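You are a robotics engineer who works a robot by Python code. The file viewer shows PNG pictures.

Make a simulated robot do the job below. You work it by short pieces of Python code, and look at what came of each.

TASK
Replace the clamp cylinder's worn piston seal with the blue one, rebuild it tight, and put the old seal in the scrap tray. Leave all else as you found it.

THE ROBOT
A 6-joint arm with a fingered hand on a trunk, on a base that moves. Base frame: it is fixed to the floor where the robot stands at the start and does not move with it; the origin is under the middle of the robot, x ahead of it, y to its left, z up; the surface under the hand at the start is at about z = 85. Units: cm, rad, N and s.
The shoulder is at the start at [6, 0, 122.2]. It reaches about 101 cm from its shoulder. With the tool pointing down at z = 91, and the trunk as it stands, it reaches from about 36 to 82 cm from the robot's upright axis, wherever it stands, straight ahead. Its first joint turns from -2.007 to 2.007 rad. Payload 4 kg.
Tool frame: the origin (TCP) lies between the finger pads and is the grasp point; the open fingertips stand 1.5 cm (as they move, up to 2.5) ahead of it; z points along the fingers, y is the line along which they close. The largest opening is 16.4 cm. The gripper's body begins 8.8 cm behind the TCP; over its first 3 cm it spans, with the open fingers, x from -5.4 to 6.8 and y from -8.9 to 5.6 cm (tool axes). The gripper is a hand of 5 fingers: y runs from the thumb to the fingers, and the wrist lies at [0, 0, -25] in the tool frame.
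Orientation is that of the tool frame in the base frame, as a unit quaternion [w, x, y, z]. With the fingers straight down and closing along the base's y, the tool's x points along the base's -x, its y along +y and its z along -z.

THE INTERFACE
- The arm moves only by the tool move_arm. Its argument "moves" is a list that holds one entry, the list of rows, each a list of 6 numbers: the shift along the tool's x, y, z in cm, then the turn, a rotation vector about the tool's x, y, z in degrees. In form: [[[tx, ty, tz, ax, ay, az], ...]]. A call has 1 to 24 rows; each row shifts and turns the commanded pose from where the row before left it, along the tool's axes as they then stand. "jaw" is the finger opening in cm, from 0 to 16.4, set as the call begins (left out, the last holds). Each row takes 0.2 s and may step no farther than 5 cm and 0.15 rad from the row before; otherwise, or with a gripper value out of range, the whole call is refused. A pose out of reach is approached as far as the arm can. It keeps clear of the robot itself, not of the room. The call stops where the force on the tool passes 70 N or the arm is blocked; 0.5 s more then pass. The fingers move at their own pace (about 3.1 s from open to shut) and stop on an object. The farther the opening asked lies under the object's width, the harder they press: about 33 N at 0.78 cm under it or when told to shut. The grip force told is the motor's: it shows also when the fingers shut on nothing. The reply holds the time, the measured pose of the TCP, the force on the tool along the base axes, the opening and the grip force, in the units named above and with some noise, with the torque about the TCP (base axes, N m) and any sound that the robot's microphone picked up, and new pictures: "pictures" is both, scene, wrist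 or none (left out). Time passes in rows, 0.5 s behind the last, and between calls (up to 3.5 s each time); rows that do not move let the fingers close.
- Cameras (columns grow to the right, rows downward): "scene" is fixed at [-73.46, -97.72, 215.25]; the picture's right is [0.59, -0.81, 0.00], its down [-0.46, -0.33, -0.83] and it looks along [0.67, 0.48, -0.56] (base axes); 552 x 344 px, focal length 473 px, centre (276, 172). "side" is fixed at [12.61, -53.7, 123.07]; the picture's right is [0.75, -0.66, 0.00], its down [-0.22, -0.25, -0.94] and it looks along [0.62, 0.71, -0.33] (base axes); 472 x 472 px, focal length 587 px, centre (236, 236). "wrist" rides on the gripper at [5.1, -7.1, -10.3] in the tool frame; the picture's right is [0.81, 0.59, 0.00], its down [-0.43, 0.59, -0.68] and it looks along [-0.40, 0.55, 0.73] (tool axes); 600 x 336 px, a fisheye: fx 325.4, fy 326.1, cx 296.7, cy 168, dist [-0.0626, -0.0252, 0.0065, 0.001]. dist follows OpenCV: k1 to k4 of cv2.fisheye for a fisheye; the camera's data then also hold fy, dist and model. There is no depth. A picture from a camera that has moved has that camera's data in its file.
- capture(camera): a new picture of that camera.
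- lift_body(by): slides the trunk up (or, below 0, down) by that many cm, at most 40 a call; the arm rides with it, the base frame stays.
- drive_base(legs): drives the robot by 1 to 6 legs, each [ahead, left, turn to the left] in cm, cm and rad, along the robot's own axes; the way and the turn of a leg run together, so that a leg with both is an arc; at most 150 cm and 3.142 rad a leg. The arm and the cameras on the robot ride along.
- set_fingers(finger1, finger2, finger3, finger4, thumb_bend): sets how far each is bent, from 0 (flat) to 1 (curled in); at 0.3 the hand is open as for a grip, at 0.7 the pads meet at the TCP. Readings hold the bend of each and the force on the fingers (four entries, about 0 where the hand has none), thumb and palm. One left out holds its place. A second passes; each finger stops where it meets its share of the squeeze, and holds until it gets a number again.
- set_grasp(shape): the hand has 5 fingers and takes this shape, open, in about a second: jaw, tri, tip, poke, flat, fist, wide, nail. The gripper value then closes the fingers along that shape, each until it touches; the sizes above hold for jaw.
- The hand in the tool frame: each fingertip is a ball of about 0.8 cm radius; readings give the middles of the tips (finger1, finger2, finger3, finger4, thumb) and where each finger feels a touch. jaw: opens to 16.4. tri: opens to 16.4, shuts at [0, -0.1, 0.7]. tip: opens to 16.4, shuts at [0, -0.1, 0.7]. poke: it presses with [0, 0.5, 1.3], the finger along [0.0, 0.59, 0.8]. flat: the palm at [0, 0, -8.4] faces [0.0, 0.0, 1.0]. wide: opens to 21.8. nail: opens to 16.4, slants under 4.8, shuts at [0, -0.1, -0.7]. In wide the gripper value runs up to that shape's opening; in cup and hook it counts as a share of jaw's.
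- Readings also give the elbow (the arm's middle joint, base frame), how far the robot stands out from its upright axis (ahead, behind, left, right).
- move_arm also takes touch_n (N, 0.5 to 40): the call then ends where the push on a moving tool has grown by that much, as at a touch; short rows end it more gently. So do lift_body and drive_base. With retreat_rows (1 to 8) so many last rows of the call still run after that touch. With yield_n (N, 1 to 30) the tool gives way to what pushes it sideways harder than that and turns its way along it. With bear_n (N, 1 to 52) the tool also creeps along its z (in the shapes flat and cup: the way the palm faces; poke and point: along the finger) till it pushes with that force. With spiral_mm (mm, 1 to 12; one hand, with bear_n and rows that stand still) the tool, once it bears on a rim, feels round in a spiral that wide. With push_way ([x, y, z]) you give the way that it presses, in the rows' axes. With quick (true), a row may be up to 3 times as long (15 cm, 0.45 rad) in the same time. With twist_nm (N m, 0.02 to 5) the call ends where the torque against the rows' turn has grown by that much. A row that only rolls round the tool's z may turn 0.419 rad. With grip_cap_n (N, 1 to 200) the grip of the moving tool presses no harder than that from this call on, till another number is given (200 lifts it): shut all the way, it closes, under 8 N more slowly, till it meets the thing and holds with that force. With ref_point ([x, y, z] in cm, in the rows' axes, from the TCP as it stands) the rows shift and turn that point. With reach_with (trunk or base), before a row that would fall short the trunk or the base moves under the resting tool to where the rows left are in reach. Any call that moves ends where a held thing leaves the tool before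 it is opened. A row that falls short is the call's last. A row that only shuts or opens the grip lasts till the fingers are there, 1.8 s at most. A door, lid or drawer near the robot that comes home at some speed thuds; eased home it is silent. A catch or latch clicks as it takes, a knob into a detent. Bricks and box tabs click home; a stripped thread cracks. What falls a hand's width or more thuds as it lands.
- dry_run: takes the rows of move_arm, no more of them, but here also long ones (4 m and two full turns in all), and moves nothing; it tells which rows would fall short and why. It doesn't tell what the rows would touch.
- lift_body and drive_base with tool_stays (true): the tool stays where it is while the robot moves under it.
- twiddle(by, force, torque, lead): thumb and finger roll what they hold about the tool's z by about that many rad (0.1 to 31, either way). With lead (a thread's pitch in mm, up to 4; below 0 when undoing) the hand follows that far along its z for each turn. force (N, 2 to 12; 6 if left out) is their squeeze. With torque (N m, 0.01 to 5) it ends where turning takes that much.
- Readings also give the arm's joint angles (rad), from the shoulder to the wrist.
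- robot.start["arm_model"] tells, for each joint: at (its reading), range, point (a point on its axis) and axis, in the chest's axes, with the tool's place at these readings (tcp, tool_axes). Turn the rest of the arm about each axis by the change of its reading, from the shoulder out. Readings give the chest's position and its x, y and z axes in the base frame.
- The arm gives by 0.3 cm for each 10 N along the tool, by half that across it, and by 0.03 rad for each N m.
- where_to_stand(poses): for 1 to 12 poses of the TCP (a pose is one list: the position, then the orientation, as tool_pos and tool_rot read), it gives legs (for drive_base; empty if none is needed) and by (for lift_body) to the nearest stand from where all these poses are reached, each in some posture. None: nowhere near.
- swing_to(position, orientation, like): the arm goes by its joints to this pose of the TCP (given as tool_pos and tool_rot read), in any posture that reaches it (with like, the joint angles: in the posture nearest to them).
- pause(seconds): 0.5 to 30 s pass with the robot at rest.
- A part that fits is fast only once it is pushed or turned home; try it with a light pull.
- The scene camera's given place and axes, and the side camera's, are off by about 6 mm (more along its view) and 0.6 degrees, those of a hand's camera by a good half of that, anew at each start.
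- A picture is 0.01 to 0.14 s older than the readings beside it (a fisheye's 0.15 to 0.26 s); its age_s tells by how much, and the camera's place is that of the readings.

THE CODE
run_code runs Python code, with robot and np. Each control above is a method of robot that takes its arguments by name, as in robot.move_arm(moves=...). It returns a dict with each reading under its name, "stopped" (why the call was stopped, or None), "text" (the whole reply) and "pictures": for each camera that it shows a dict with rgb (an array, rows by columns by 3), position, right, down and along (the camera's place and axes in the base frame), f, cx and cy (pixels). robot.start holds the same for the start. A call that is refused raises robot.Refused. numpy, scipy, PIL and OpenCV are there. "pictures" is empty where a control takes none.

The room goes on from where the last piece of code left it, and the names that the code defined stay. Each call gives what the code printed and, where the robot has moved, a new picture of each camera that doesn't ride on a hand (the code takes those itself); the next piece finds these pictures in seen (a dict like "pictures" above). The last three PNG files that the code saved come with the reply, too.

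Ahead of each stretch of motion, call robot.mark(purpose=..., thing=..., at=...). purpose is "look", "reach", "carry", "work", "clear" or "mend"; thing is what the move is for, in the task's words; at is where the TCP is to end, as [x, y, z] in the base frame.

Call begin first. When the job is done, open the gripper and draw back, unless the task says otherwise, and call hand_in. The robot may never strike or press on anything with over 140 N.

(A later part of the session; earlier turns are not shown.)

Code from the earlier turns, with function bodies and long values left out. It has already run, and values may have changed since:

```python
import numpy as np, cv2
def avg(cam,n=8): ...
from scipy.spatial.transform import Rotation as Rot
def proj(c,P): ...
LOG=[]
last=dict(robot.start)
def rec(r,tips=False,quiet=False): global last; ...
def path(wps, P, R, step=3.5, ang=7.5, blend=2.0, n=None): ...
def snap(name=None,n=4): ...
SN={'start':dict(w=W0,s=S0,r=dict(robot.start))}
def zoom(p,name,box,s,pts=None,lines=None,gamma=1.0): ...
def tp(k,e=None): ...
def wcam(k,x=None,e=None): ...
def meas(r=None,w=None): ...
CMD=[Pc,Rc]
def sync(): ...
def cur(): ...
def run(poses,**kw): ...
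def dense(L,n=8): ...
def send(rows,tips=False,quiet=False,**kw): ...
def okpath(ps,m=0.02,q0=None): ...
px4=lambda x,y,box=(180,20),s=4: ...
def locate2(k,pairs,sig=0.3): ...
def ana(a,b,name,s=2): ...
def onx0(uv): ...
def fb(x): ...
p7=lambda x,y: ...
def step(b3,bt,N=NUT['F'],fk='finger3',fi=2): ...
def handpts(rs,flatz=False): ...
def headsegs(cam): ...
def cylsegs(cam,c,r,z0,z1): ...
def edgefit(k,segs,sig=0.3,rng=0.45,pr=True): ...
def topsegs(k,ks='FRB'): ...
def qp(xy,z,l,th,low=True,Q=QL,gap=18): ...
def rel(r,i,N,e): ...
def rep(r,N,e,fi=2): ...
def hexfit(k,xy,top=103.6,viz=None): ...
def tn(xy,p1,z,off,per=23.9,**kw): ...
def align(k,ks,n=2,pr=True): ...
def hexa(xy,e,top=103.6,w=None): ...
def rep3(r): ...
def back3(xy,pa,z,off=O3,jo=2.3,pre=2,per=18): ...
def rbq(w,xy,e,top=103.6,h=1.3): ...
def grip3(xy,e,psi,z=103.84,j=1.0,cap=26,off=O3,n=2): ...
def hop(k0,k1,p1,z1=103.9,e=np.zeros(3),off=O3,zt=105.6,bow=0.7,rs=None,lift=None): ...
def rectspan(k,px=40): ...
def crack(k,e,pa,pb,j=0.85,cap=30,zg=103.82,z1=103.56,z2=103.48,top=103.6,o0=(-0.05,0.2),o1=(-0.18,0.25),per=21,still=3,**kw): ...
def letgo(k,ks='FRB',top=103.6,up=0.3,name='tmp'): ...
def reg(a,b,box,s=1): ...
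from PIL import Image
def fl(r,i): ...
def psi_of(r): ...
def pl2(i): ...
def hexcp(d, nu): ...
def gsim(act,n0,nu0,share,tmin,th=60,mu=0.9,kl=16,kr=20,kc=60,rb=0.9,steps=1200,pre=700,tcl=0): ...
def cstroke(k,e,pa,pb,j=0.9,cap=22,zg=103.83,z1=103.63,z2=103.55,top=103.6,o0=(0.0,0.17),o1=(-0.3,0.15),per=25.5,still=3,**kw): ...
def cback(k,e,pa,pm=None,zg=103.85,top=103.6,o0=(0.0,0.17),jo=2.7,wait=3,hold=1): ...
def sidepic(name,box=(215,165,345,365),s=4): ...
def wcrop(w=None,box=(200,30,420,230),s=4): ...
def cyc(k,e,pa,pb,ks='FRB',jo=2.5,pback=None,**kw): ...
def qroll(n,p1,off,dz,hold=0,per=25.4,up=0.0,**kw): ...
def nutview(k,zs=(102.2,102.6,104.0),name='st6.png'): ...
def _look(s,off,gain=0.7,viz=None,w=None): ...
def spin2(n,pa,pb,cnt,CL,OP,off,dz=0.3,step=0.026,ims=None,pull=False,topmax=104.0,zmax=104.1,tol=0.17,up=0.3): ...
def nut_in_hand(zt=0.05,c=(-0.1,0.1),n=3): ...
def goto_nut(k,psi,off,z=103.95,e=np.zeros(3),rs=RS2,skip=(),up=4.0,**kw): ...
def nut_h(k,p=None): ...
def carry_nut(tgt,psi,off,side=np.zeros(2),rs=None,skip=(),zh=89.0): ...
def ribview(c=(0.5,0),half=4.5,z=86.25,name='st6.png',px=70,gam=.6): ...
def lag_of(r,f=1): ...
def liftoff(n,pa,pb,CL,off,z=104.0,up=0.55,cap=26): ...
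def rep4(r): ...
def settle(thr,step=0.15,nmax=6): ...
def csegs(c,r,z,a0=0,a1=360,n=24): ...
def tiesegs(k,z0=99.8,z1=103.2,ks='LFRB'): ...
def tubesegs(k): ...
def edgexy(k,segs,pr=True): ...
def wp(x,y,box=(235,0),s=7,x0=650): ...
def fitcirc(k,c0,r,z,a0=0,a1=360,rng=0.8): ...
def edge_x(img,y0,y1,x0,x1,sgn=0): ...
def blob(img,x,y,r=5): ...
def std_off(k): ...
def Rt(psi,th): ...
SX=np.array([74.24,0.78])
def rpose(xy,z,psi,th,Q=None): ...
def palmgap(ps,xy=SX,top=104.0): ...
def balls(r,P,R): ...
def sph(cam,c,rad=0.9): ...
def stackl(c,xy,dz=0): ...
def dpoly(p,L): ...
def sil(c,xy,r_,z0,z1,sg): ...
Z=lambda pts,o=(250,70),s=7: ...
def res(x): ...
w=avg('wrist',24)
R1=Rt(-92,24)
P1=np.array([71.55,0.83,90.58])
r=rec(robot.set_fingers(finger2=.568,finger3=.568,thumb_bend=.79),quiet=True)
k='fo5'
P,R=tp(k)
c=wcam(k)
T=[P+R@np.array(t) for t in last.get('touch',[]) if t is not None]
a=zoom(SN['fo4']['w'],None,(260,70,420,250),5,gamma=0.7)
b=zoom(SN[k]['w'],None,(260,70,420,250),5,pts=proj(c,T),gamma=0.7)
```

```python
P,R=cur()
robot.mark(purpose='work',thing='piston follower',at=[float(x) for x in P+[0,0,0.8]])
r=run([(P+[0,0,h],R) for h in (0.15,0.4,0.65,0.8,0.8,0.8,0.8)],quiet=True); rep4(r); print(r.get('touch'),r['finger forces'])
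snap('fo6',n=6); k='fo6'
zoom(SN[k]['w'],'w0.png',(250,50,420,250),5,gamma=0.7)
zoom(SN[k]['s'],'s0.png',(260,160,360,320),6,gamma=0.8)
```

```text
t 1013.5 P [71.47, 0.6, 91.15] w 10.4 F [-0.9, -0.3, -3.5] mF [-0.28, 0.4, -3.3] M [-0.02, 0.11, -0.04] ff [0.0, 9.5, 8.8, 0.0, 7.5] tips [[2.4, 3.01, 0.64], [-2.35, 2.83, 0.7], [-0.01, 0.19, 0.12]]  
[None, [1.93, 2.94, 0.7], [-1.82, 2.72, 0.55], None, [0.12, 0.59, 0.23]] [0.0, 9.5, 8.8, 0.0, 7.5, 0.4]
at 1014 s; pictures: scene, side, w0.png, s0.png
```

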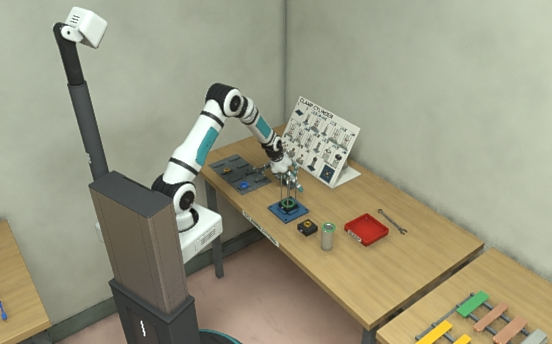

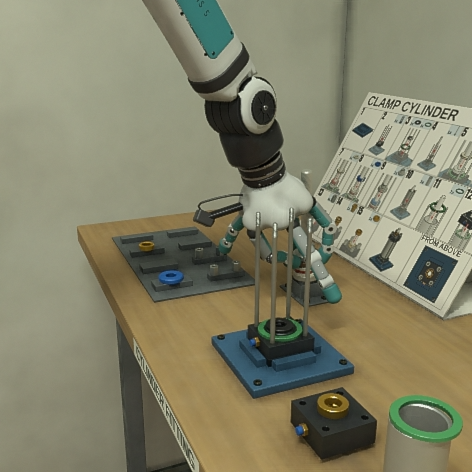

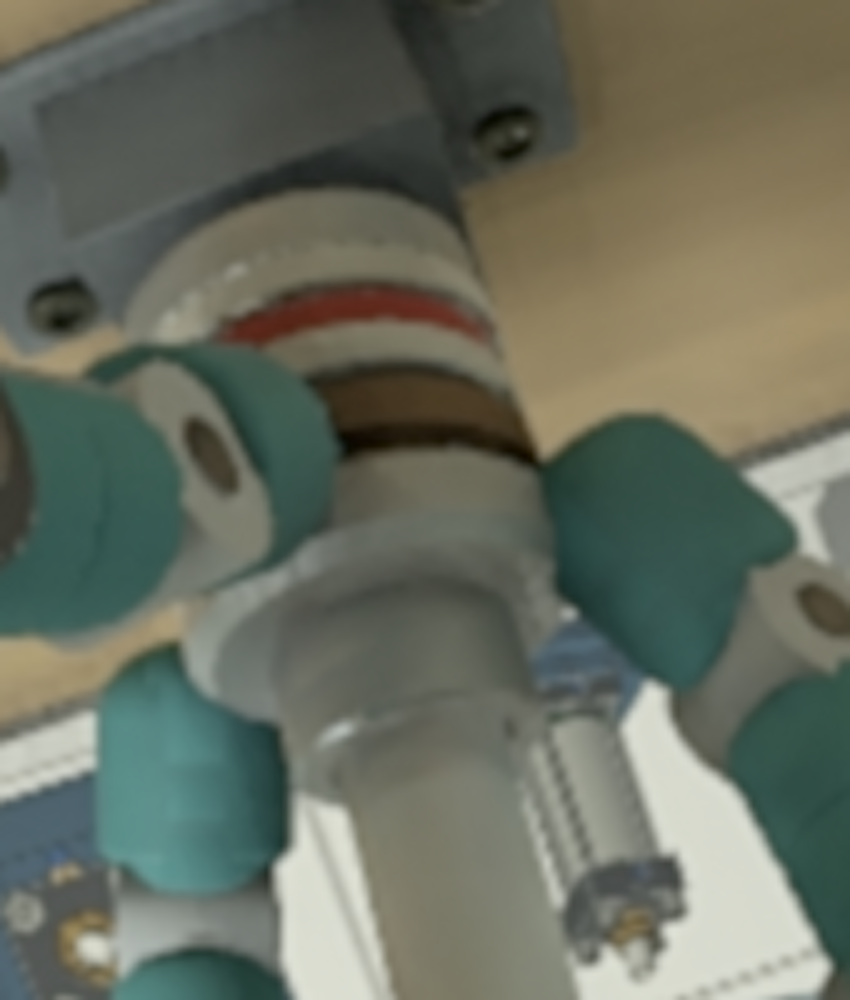

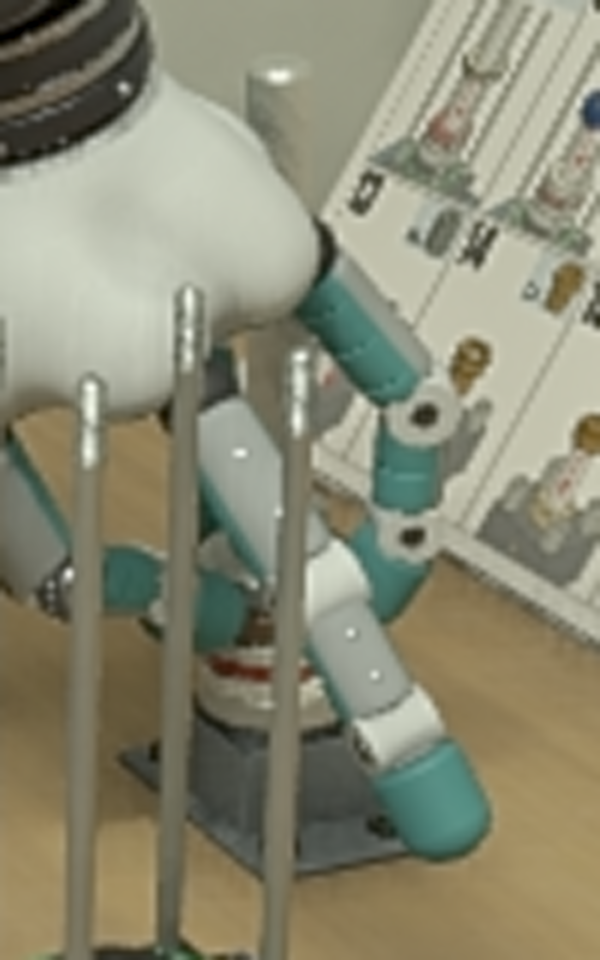

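```python
P,R=cur(); print(P); PF0=P-[0,0,0.7]
robot.mark(purpose='work',thing='piston follower',at=[float(x) for x in PF0+[0.7,0,0]])
r=run([(P+[0.1,0,-0.3],R),(P+[0.3,0,-0.6],R),(PF0+[0.55,0,0],R),(PF0+[0.7,0,0],R)]+[(PF0+[0.7,0,0],R)]*3,quiet=True); rep4(r); print(r.get('touch'),r['finger forces'])
snap('fo7',n=6); k='fo7'
zoom(SN[k]['w'],'w0.png',(250,50,420,250),4,gamma=0.7)
zoom(SN[k]['s'],'s0.png',(260,160,360,320),6,gamma=0.8)
```

```text
[71.55  0.83 91.38]
t 1015.0 P [72.04, 0.65, 90.69] w 10.37 F [-4.9, 1.5, 3.2] mF [-5.04, 0.63, 2.6] M [-0.01, 0.06, 0.02] ff [0.0, 10.2, 9.0, 0.0, 10.4] tips [[2.37, 2.87, 0.64], [-2.28, 2.72, 0.53], [0.03, 0.09, 0.07]]  
[None, [2.02, 2.76, 0.64], [-1.82, 2.64, 0.45], None, [0.01, 0.35, 0.28]] [0.0, 10.2, 9.0, 0.0, 10.4, 0.0]
at 1015 s; pictures: scene, side, w0.png, s0.png
```

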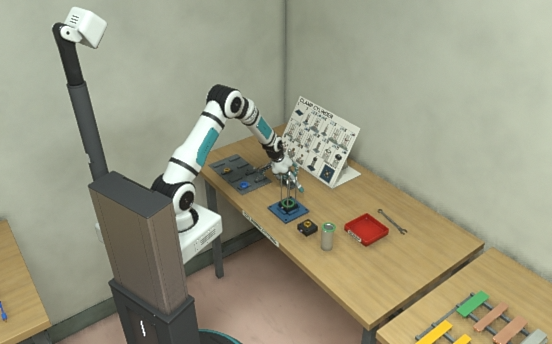

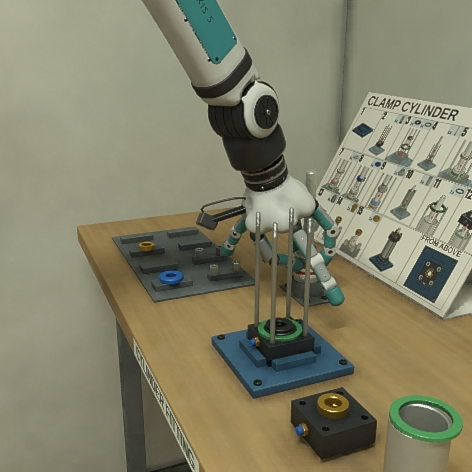

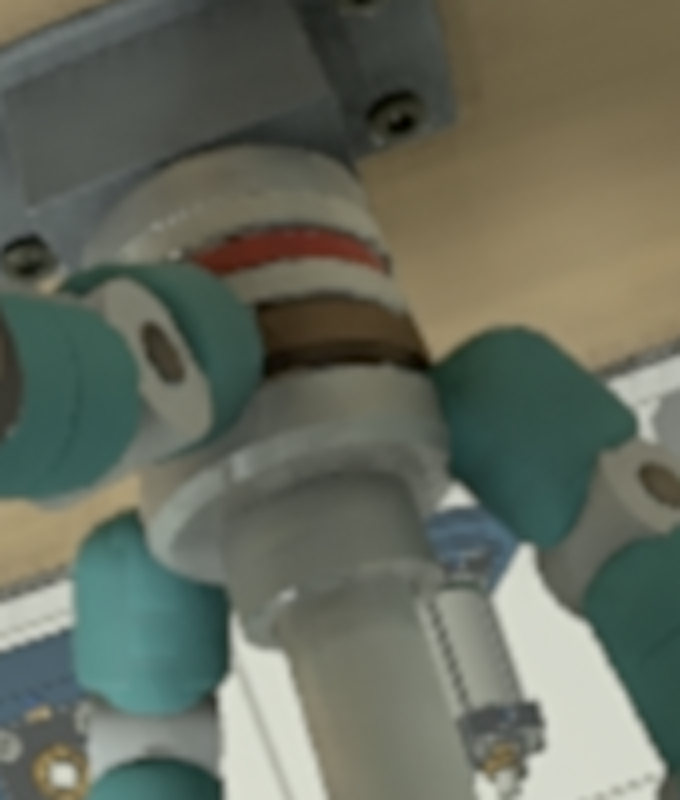

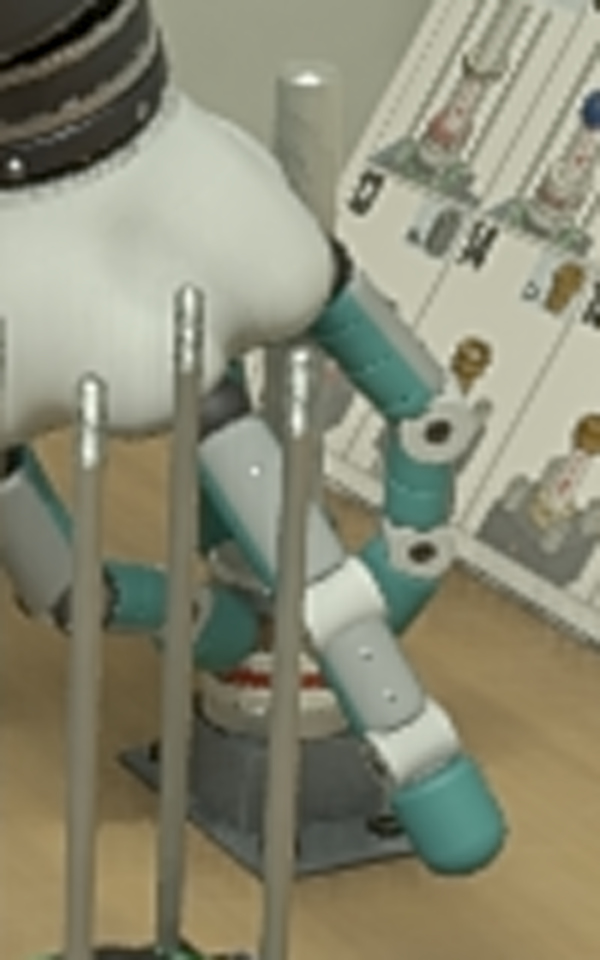

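```python
P,R=cur()
robot.mark(purpose='work',thing='piston follower',at=[float(x) for x in P+[0.25,0,0.8]])
r=run([(P+[0.25*h/0.8,0,h],R) for h in (0.15,0.35,0.6,0.8,0.8,0.8,0.8)],quiet=True); rep4(r); print(r.get('touch'),r['finger forces'])
snap('fo8',n=6); k='fo8'
zoom(SN[k]['w'],'w0.png',(250,50,420,250),5,gamma=0.7)
zoom(SN[k]['s'],'s0.png',(260,160,360,320),6,gamma=0.8)
```

```text
t 1016.9 P [72.38, 0.61, 91.44] w 10.37 F [-4.0, 1.1, -0.2] mF [-3.96, 1.24, -1.0] M [0.03, 0.0, 0.01] ff [0.0, 2.4, 1.1, 0.0, 6.2] tips [[2.34, 2.99, 0.66], [-2.28, 2.72, 0.53], [-0.03, 0.07, 0.0]]  
[None, [2.04, 2.65, 0.91], [-1.8, 2.35, 0.86], None, [0.2, 0.26, 0.47]] [0.0, 2.4, 1.1, 0.0, 6.2, 0.0]
at 1017 s; pictures: scene, side, w0.png, s0.png
```

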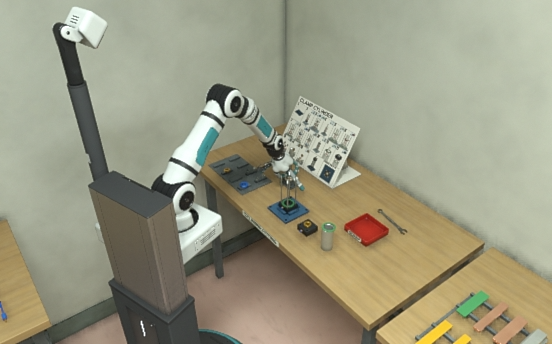

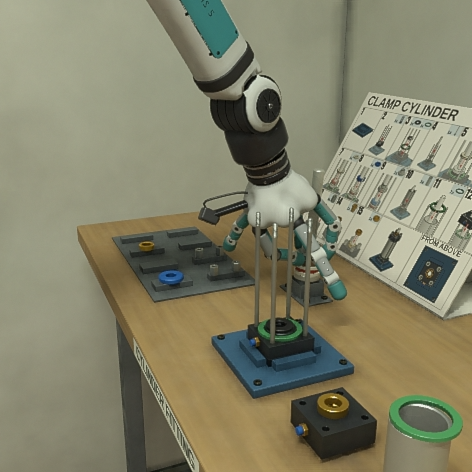

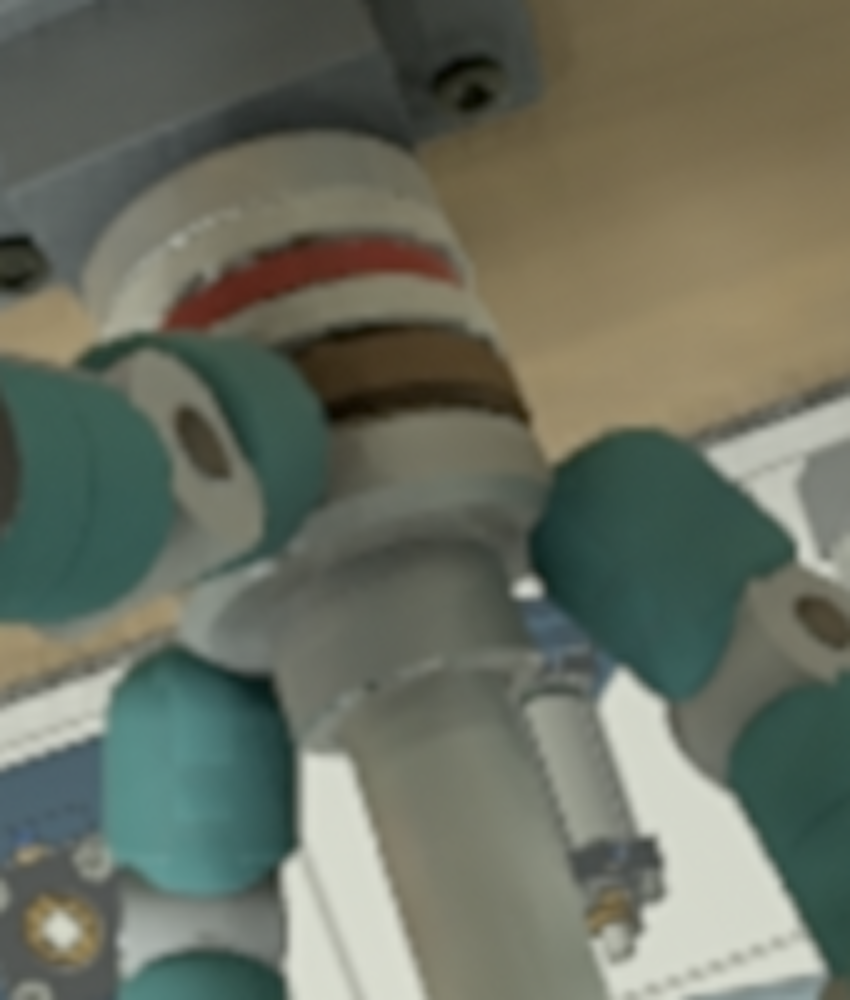

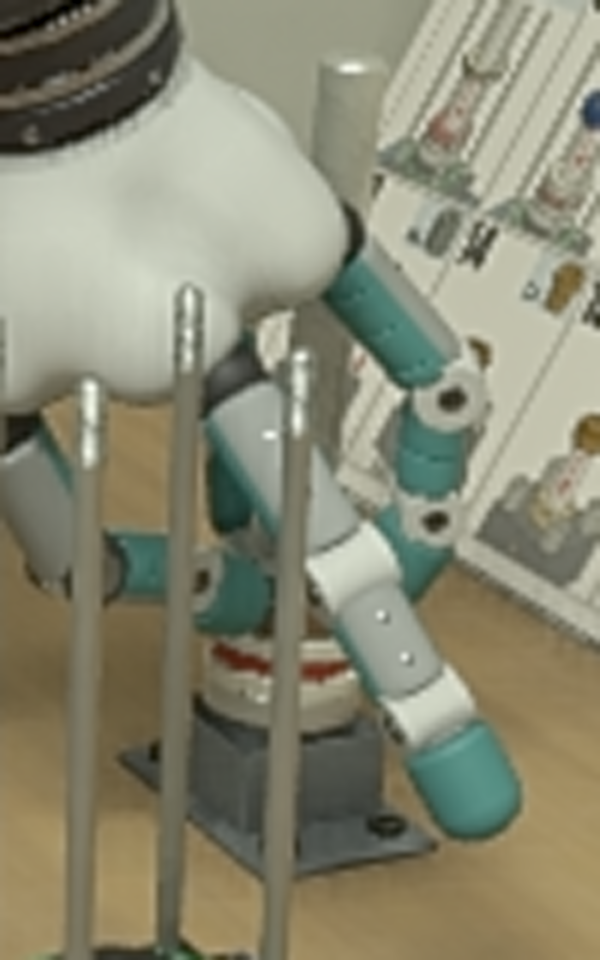

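```python
P,R=cur(); print(P,meas()[0])
R1=Rt(-92,22.5); 
off=CMD[0]-meas()[0]; print(off)
P1=np.array([71.45,0.8,90.42])+off*[1,0,1]
robot.mark(purpose='mend',thing='piston follower',at=[float(x) for x in P1])
r=run(path([(P+[-0.9,0,0],R)],P,R,n=3),quiet=True); rep4(r)
r=rec(robot.set_fingers(finger2=.495,finger3=.495,thumb_bend=.72),quiet=True); rep4(r)
P,R=cur()
r=run(path([(P1,R1)],P,R,n=3),quiet=True,grip_cap_n=40); rep4(r); print(r['finger forces'],meas()[0])
snap('fo9',n=6); k='fo9'; c=wcam(k)
L=stackl(c,SX+[0.05,-0.05],-0.3)
zoom(SN[k]['w'],'w0.png',(260,70,420,250),6,lines=L[:3],gamma=0.7)
```

```text
[72.5   0.83 91.48] [72.29  0.72 91.45]
[0.21 0.11 0.03]
t 1018.1 P [71.62, 0.74, 91.56] w 10.61 F [1.6, 2.0, 2.4] mF None M [-0.02, -0.1, 0.08] ff [0.0, 3.4, 2.6, 0.0, 0.1] tips [[1.99, 3.16, 0.71], [-2.18, 3.14, 0.78], [0.01, 1.03, -1.06]]  
t 1019.0 P [71.38, 0.71, 91.49] w 10.23 F [-0.6, 0.9, 0.0] mF [0.35, 0.73, 1.1] M [0.04, -0.02, 0.01] ff [0.0, 0.1, 0.1, 0.1, 0.1] tips [[2.97, 4.33, 0.72], [-2.86, 4.14, 0.67], [0.07, -0.48, 0.53]]  
t 1020.1 P [71.56, 0.78, 90.35] w 10.23 F [0.4, 0.0, -0.1] mF None M [0.01, 0.02, 0.03] ff [0.0, 0.0, 0.0, 0.0, 0.1] tips [[2.97, 4.15, 0.72], [-2.86, 4.14, 0.67], [0.07, -0.48, 0.53]]  
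[0.0, 0.0, 0.0, 0.0, 0.1, 0.0] [71.57  0.82 90.39]
at 1020 s; pictures: scene, side, w0.png
```

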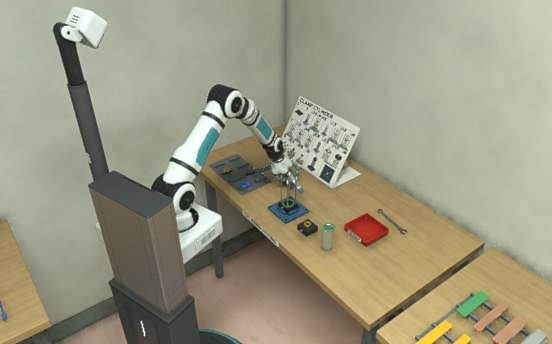

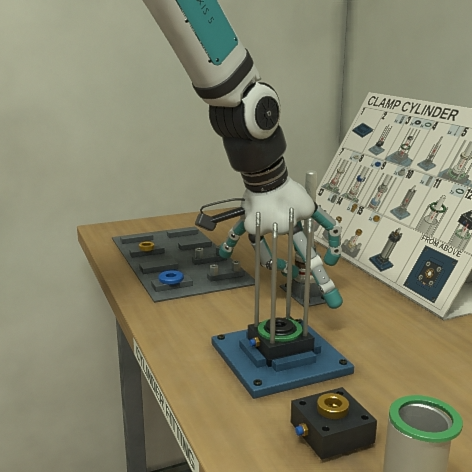

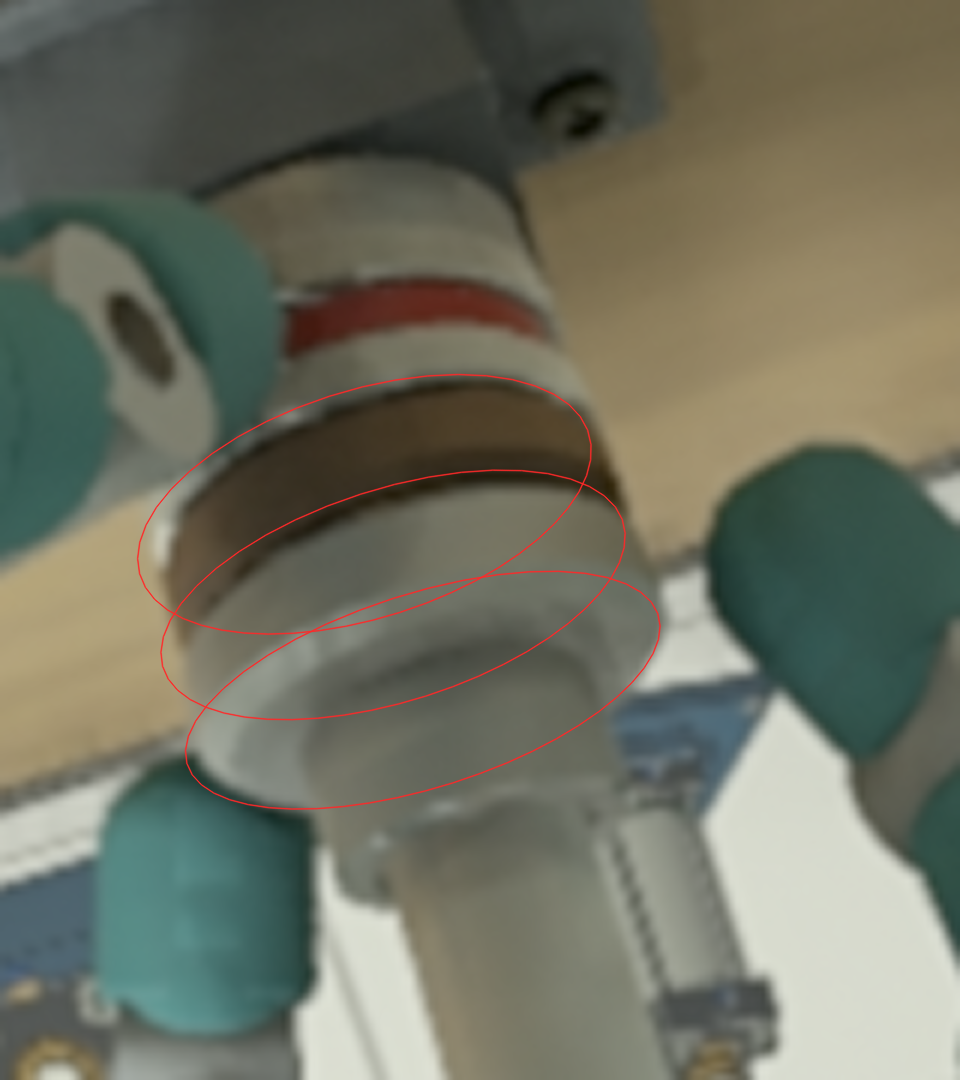

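```python
r=rec(robot.set_fingers(finger2=.58,finger3=.58,thumb_bend=.805),quiet=True); rep4(r); print(r.get('touch'),r['bend'],r['grasp_force'],r['finger forces'])
snap('fo10',n=6); k='fo10'; P,R=tp(k); c=wcam(k)
T=[P+R@np.array(t) for t in last.get('touch',[]) if t is not None]; print(np.round(T,2))
zoom(SN[k]['w'],'w0.png',(260,70,420,250),6,pts=proj(c,T),gamma=0.7)
```

```text
t 1021.2 P [71.58, 0.79, 90.35] w 10.44 F [0.5, 0.0, -0.1] mF [0.34, 0.38, -0.1] M [0.02, -0.04, 0.02] ff [0.0, 5.3, 5.0, 0.0, 6.0] tips [[2.51, 3.1, 0.93], [-2.4, 3.16, 0.95], [-0.05, 0.51, -0.29]]  
[None, [1.96, 3.08, 0.6], [-1.9, 2.98, 0.74], None, [0.06, 1.16, -0.2]] [0.0, 0.54, 0.54, 0.0, 0.78] 8.1 [0.0, 5.3, 5.0, 0.0, 6.0, 0.0]
[[74.72  2.7  91.04]
 [74.57 -1.16 90.87]
 [72.58  0.86 91.03]]
at 1021 s; pictures: scene, side, w0.png
```

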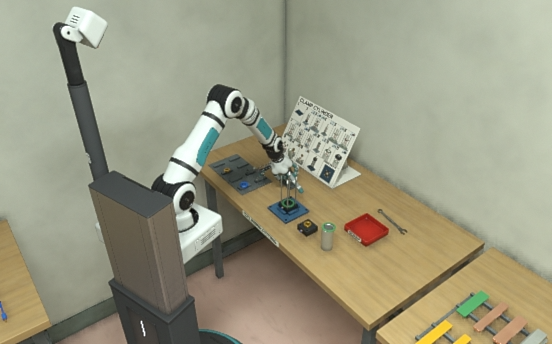

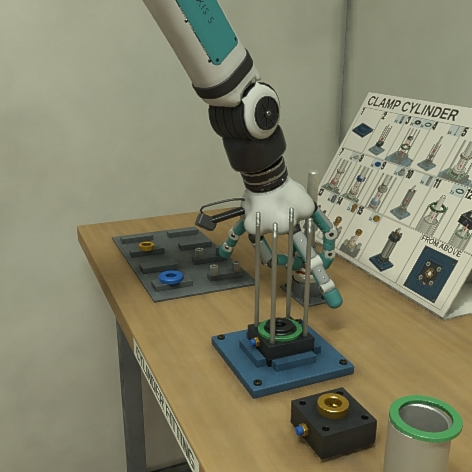

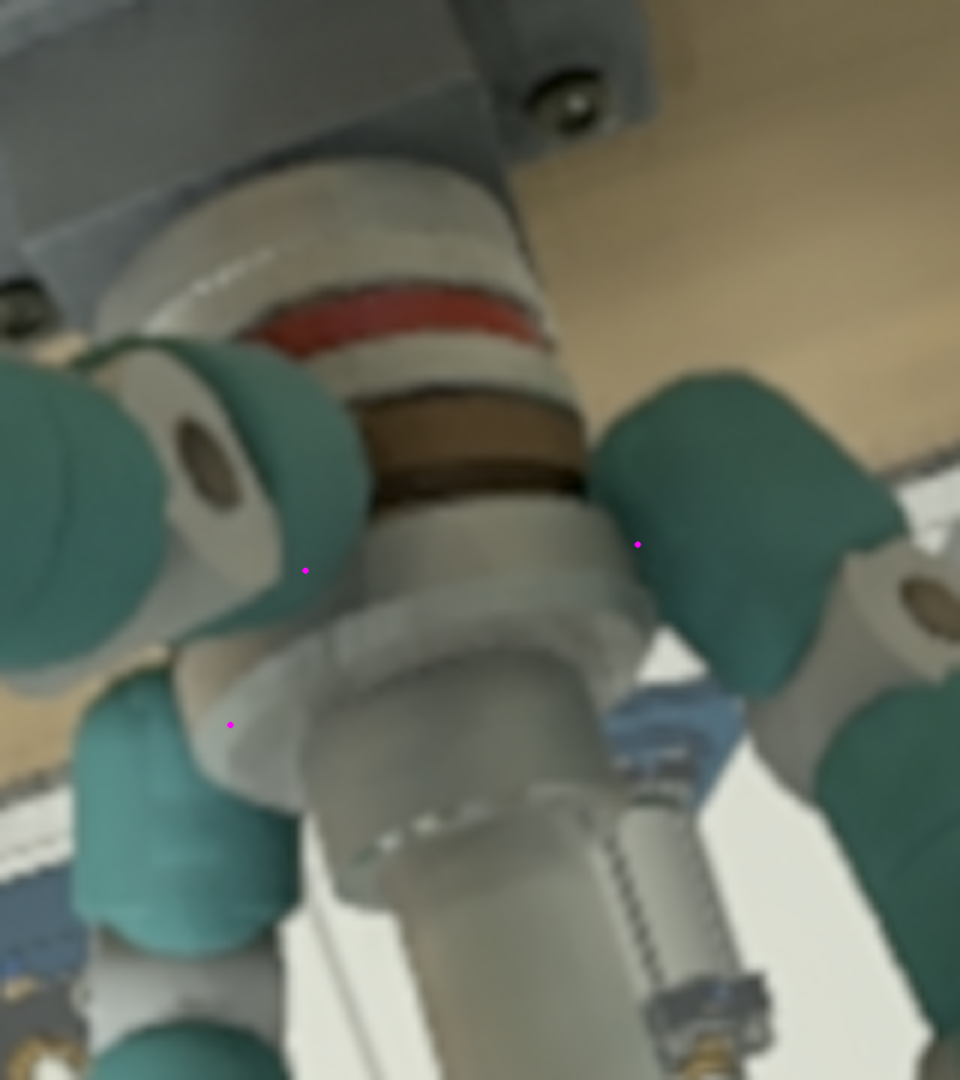

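```python
HS=np.array([74.35,0.8,86.8]); PG,RG=cur()
def lean(a,h=0,tw=0):
    Ry=Rot.from_rotvec([0,np.radians(a),0]).as_matrix(); Rz=Rot.from_rotvec([0,0,np.radians(tw)]).as_matrix()
    return HS+Ry@(Rz@(PG-HS)+[0,0,h]),Ry@Rz@RG
robot.mark(purpose='work',thing='piston follower',at=[float(x) for x in lean(4)[0]])
r=run([lean(a) for a in (0.7,1.8,3,4,4,4,4)],quiet=True); rep4(r); print(r.get('touch'),r['finger forces'],r['bend'])
snap('fo11',n=6); k='fo11'
zoom(SN[k]['w'],'w0.png',(250,50,420,250),4,gamma=0.7)
zoom(SN[k]['s'],'s0.png',(260,160,360,320),6,gamma=0.8)
```

```text
t 1022.7 P [71.69, 0.56, 90.6] w 10.48 F [-1.4, 1.4, -0.6] mF [-0.72, 1.03, 0.07] M [0.06, -0.06, 0.05] ff [0.0, 4.8, 4.6, 0.0, 6.2] tips [[2.34, 3.11, 0.87], [-2.26, 3.01, 0.82], [0.0, 0.54, -0.35]]  
[None, [1.95, 2.99, 0.74], [-1.8, 2.95, 0.65], None, [-0.04, 1.12, -0.34]] [0.0, 4.8, 4.6, 0.0, 6.2, 0.0] [0.0, 0.54, 0.55, 0.0, 0.78]
at 1023 s; pictures: scene, side, w0.png, s0.png
```

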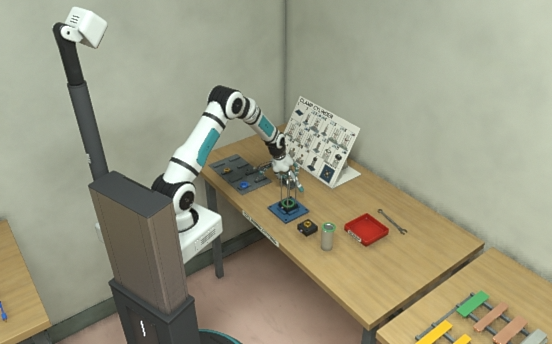

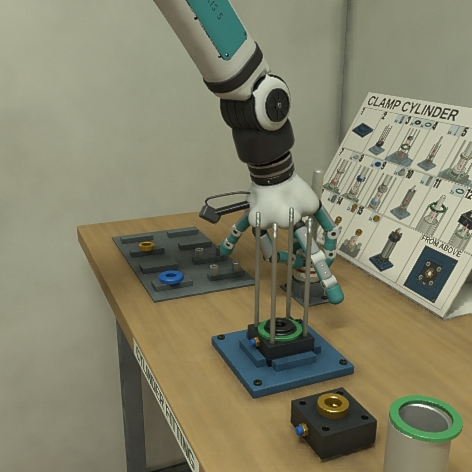

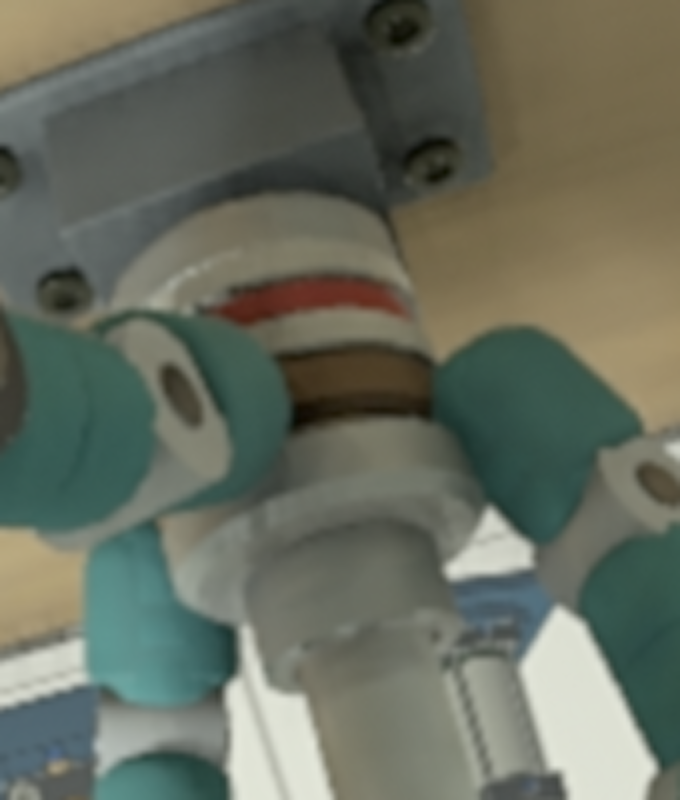

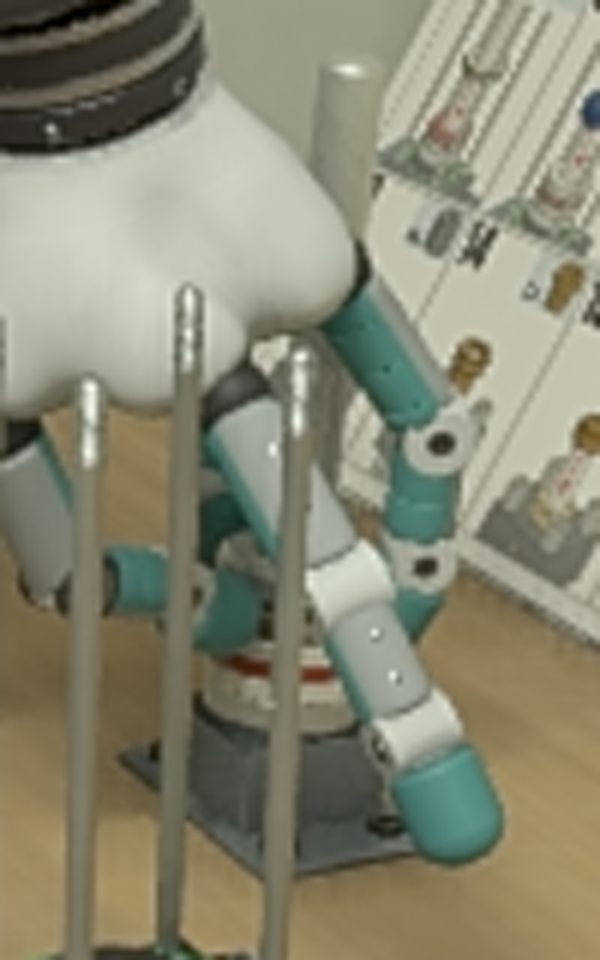

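```python
r=rec(robot.set_fingers(finger2=.585,finger3=.585,thumb_bend=.81),quiet=True); rep4(r); print(r.get('touch'),r['finger forces'],r['bend'])
PG=PG+[0,0.1,0]
r=run([lean(a) for a in (4.7,5.4,6,6,6,6)],quiet=True); rep4(r); print(r.get('touch'),r['finger forces'],r['bend'])
snap('fo12',n=6); k='fo12'
zoom(SN[k]['w'],'w0.png',(250,50,420,250),4,gamma=0.7)
zoom(SN[k]['s'],'s0.png',(260,160,360,320),6,gamma=0.8)
```

```text
t 1023.6 P [71.66, 0.57, 90.57] w 10.57 F [-3.3, -0.4, 0.0] mF [-1.72, 0.51, -0.12] M [0.02, -0.03, 0.02] ff [0.0, 7.2, 9.6, 0.1, 12.1] tips [[2.48, 3.07, 0.81], [-2.12, 3.06, 0.69], [0.0, 0.73, -0.32]]  
[None, [2.13, 3.11, 0.7], [-1.74, 3.0, 0.65], None, [0.07, 1.33, -0.36]] [0.0, 7.2, 9.6, 0.1, 12.1, 0.1] [0.0, 0.54, 0.56, 0.0, 0.77]
t 1024.9 P [71.56, 0.69, 90.5] w 10.57 F [-6.4, -1.1, -0.6] mF [-5.95, -0.9, 0.04] M [0.0, -0.13, 0.0] ff [0.1, 6.7, 9.3, 0.0, 13.2] tips [[2.48, 3.07, 0.81], [-2.12, 2.95, 0.62], [0.0, 0.73, -0.32]]  
[None, [2.08, 3.1, 0.82], [-1.67, 3.0, 0.62], None, [0.11, 1.23, -0.28]] [0.1, 6.7, 9.3, 0.0, 13.2, 0.0] [0.0, 0.54, 0.56, 0.0, 0.76]
at 1025 s; pictures: scene, side, w0.png, s0.png
```

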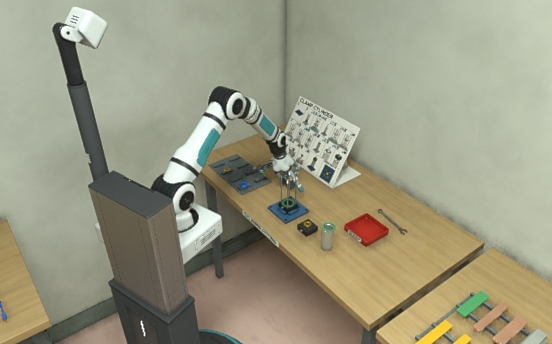

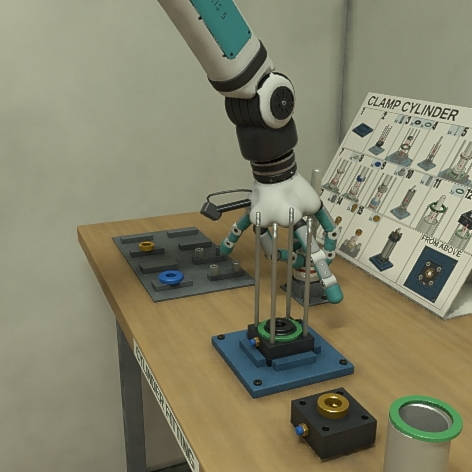

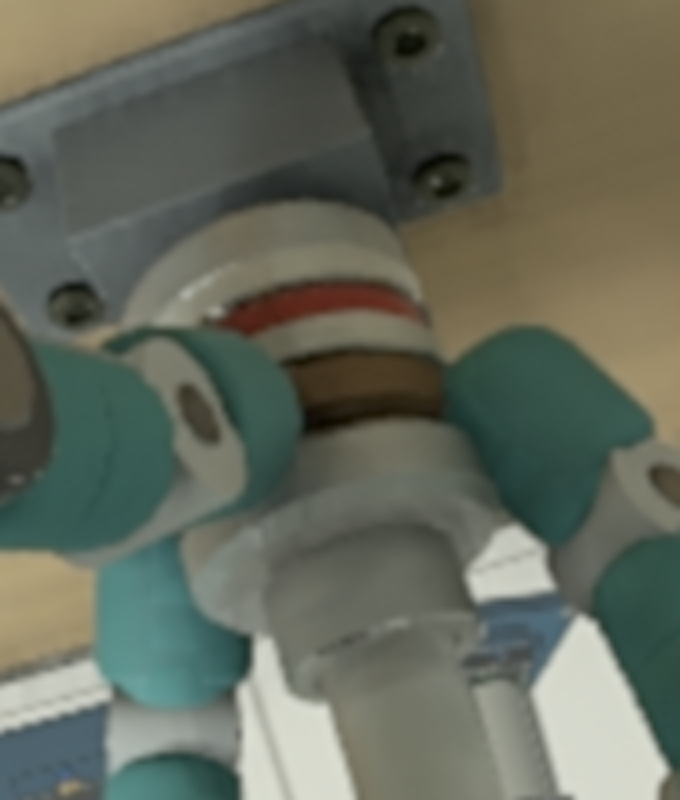

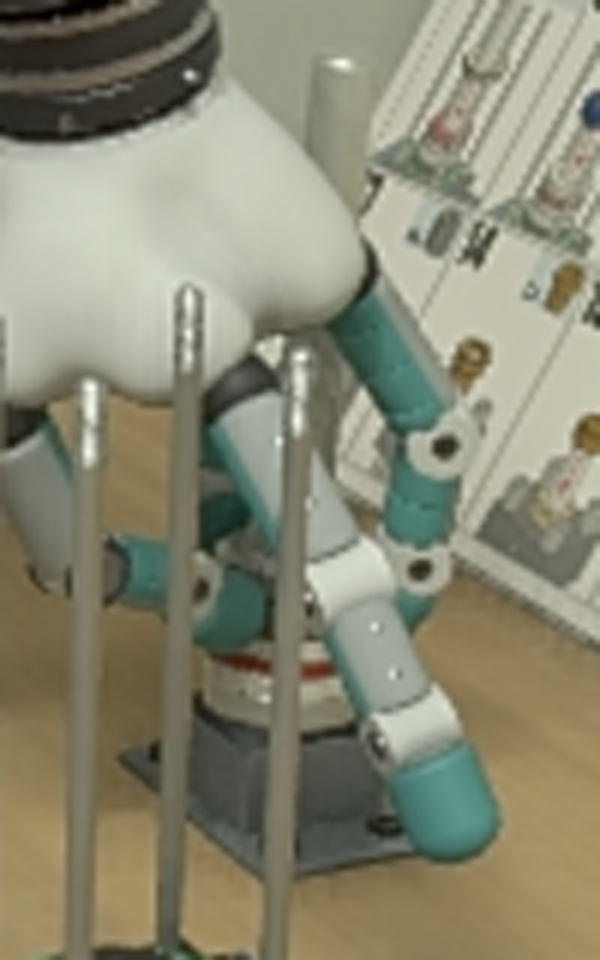

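```python
robot.mark(purpose='work',thing='piston follower',at=[float(x) for x in lean(6,0.9)[0]])
ims=[]
for h in (0.3,0.55,0.8):
    r=run([lean(6,h)]*3,quiet=True); rep4(r); print(r.get('touch'))
    snap('fp%.2f'%h,n=3); d=SN['fp%.2f'%h]
    ims.append(np.vstack([zoom(d['w'],None,(270,70,420,240),4,gamma=0.7),zoom(d['s'],None,(260,160,360,320),6,gamma=0.8)]))
    if r['stopped'] or min(r['finger forces'][1:3])<3: break
Image.fromarray(np.hstack(ims)).save('a.png')
```

```text
t 1025.6 P [71.65, 0.52, 90.64] w 10.57 F [-4.7, -0.2, -4.1] mF [-4.66, -0.76, -4.18] M [0.02, -0.04, 0.01] ff [0.0, 6.9, 9.0, 0.0, 12.0] tips [[2.62, 3.11, 0.81], [-2.12, 2.95, 0.62], [0.0, 0.73, -0.32]]  
[None, [2.05, 2.97, 0.72], [-1.54, 3.01, 0.63], None, [0.07, 1.21, -0.2]]
t 1026.3 P [71.58, 0.59, 90.73] w 10.56 F [-6.0, -0.6, -6.1] mF [-6.99, -0.78, -6.74] M [-0.02, 0.1, -0.04] ff [0.1, 7.0, 8.8, 0.0, 12.8] tips [[2.64, 2.95, 0.82], [-2.03, 2.75, 0.71], [0.05, 0.87, -0.14]]  
[None, [2.19, 3.06, 0.84], [-1.59, 2.81, 0.59], None, [0.13, 1.25, -0.18]]
t 1027.3 P [71.83, 0.74, 91.3] w 10.61 F [-5.6, 1.7, -0.4] mF [-6.19, 1.02, -1.09] M [0.02, 0.02, 0.04] ff [0.0, 5.1, 0.6, 0.0, 8.3] tips [[2.39, 2.98, 0.86], [-2.04, 2.71, 0.76], [0.04, 0.94, -0.37]]  {'heard': 'pop'}
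[None, [1.97, 3.16, 1.36], [-1.62, 2.62, 0.87], None, [-0.07, 1.12, 0.23]]
at 1027 s; pictures: scene, side, a.png
```

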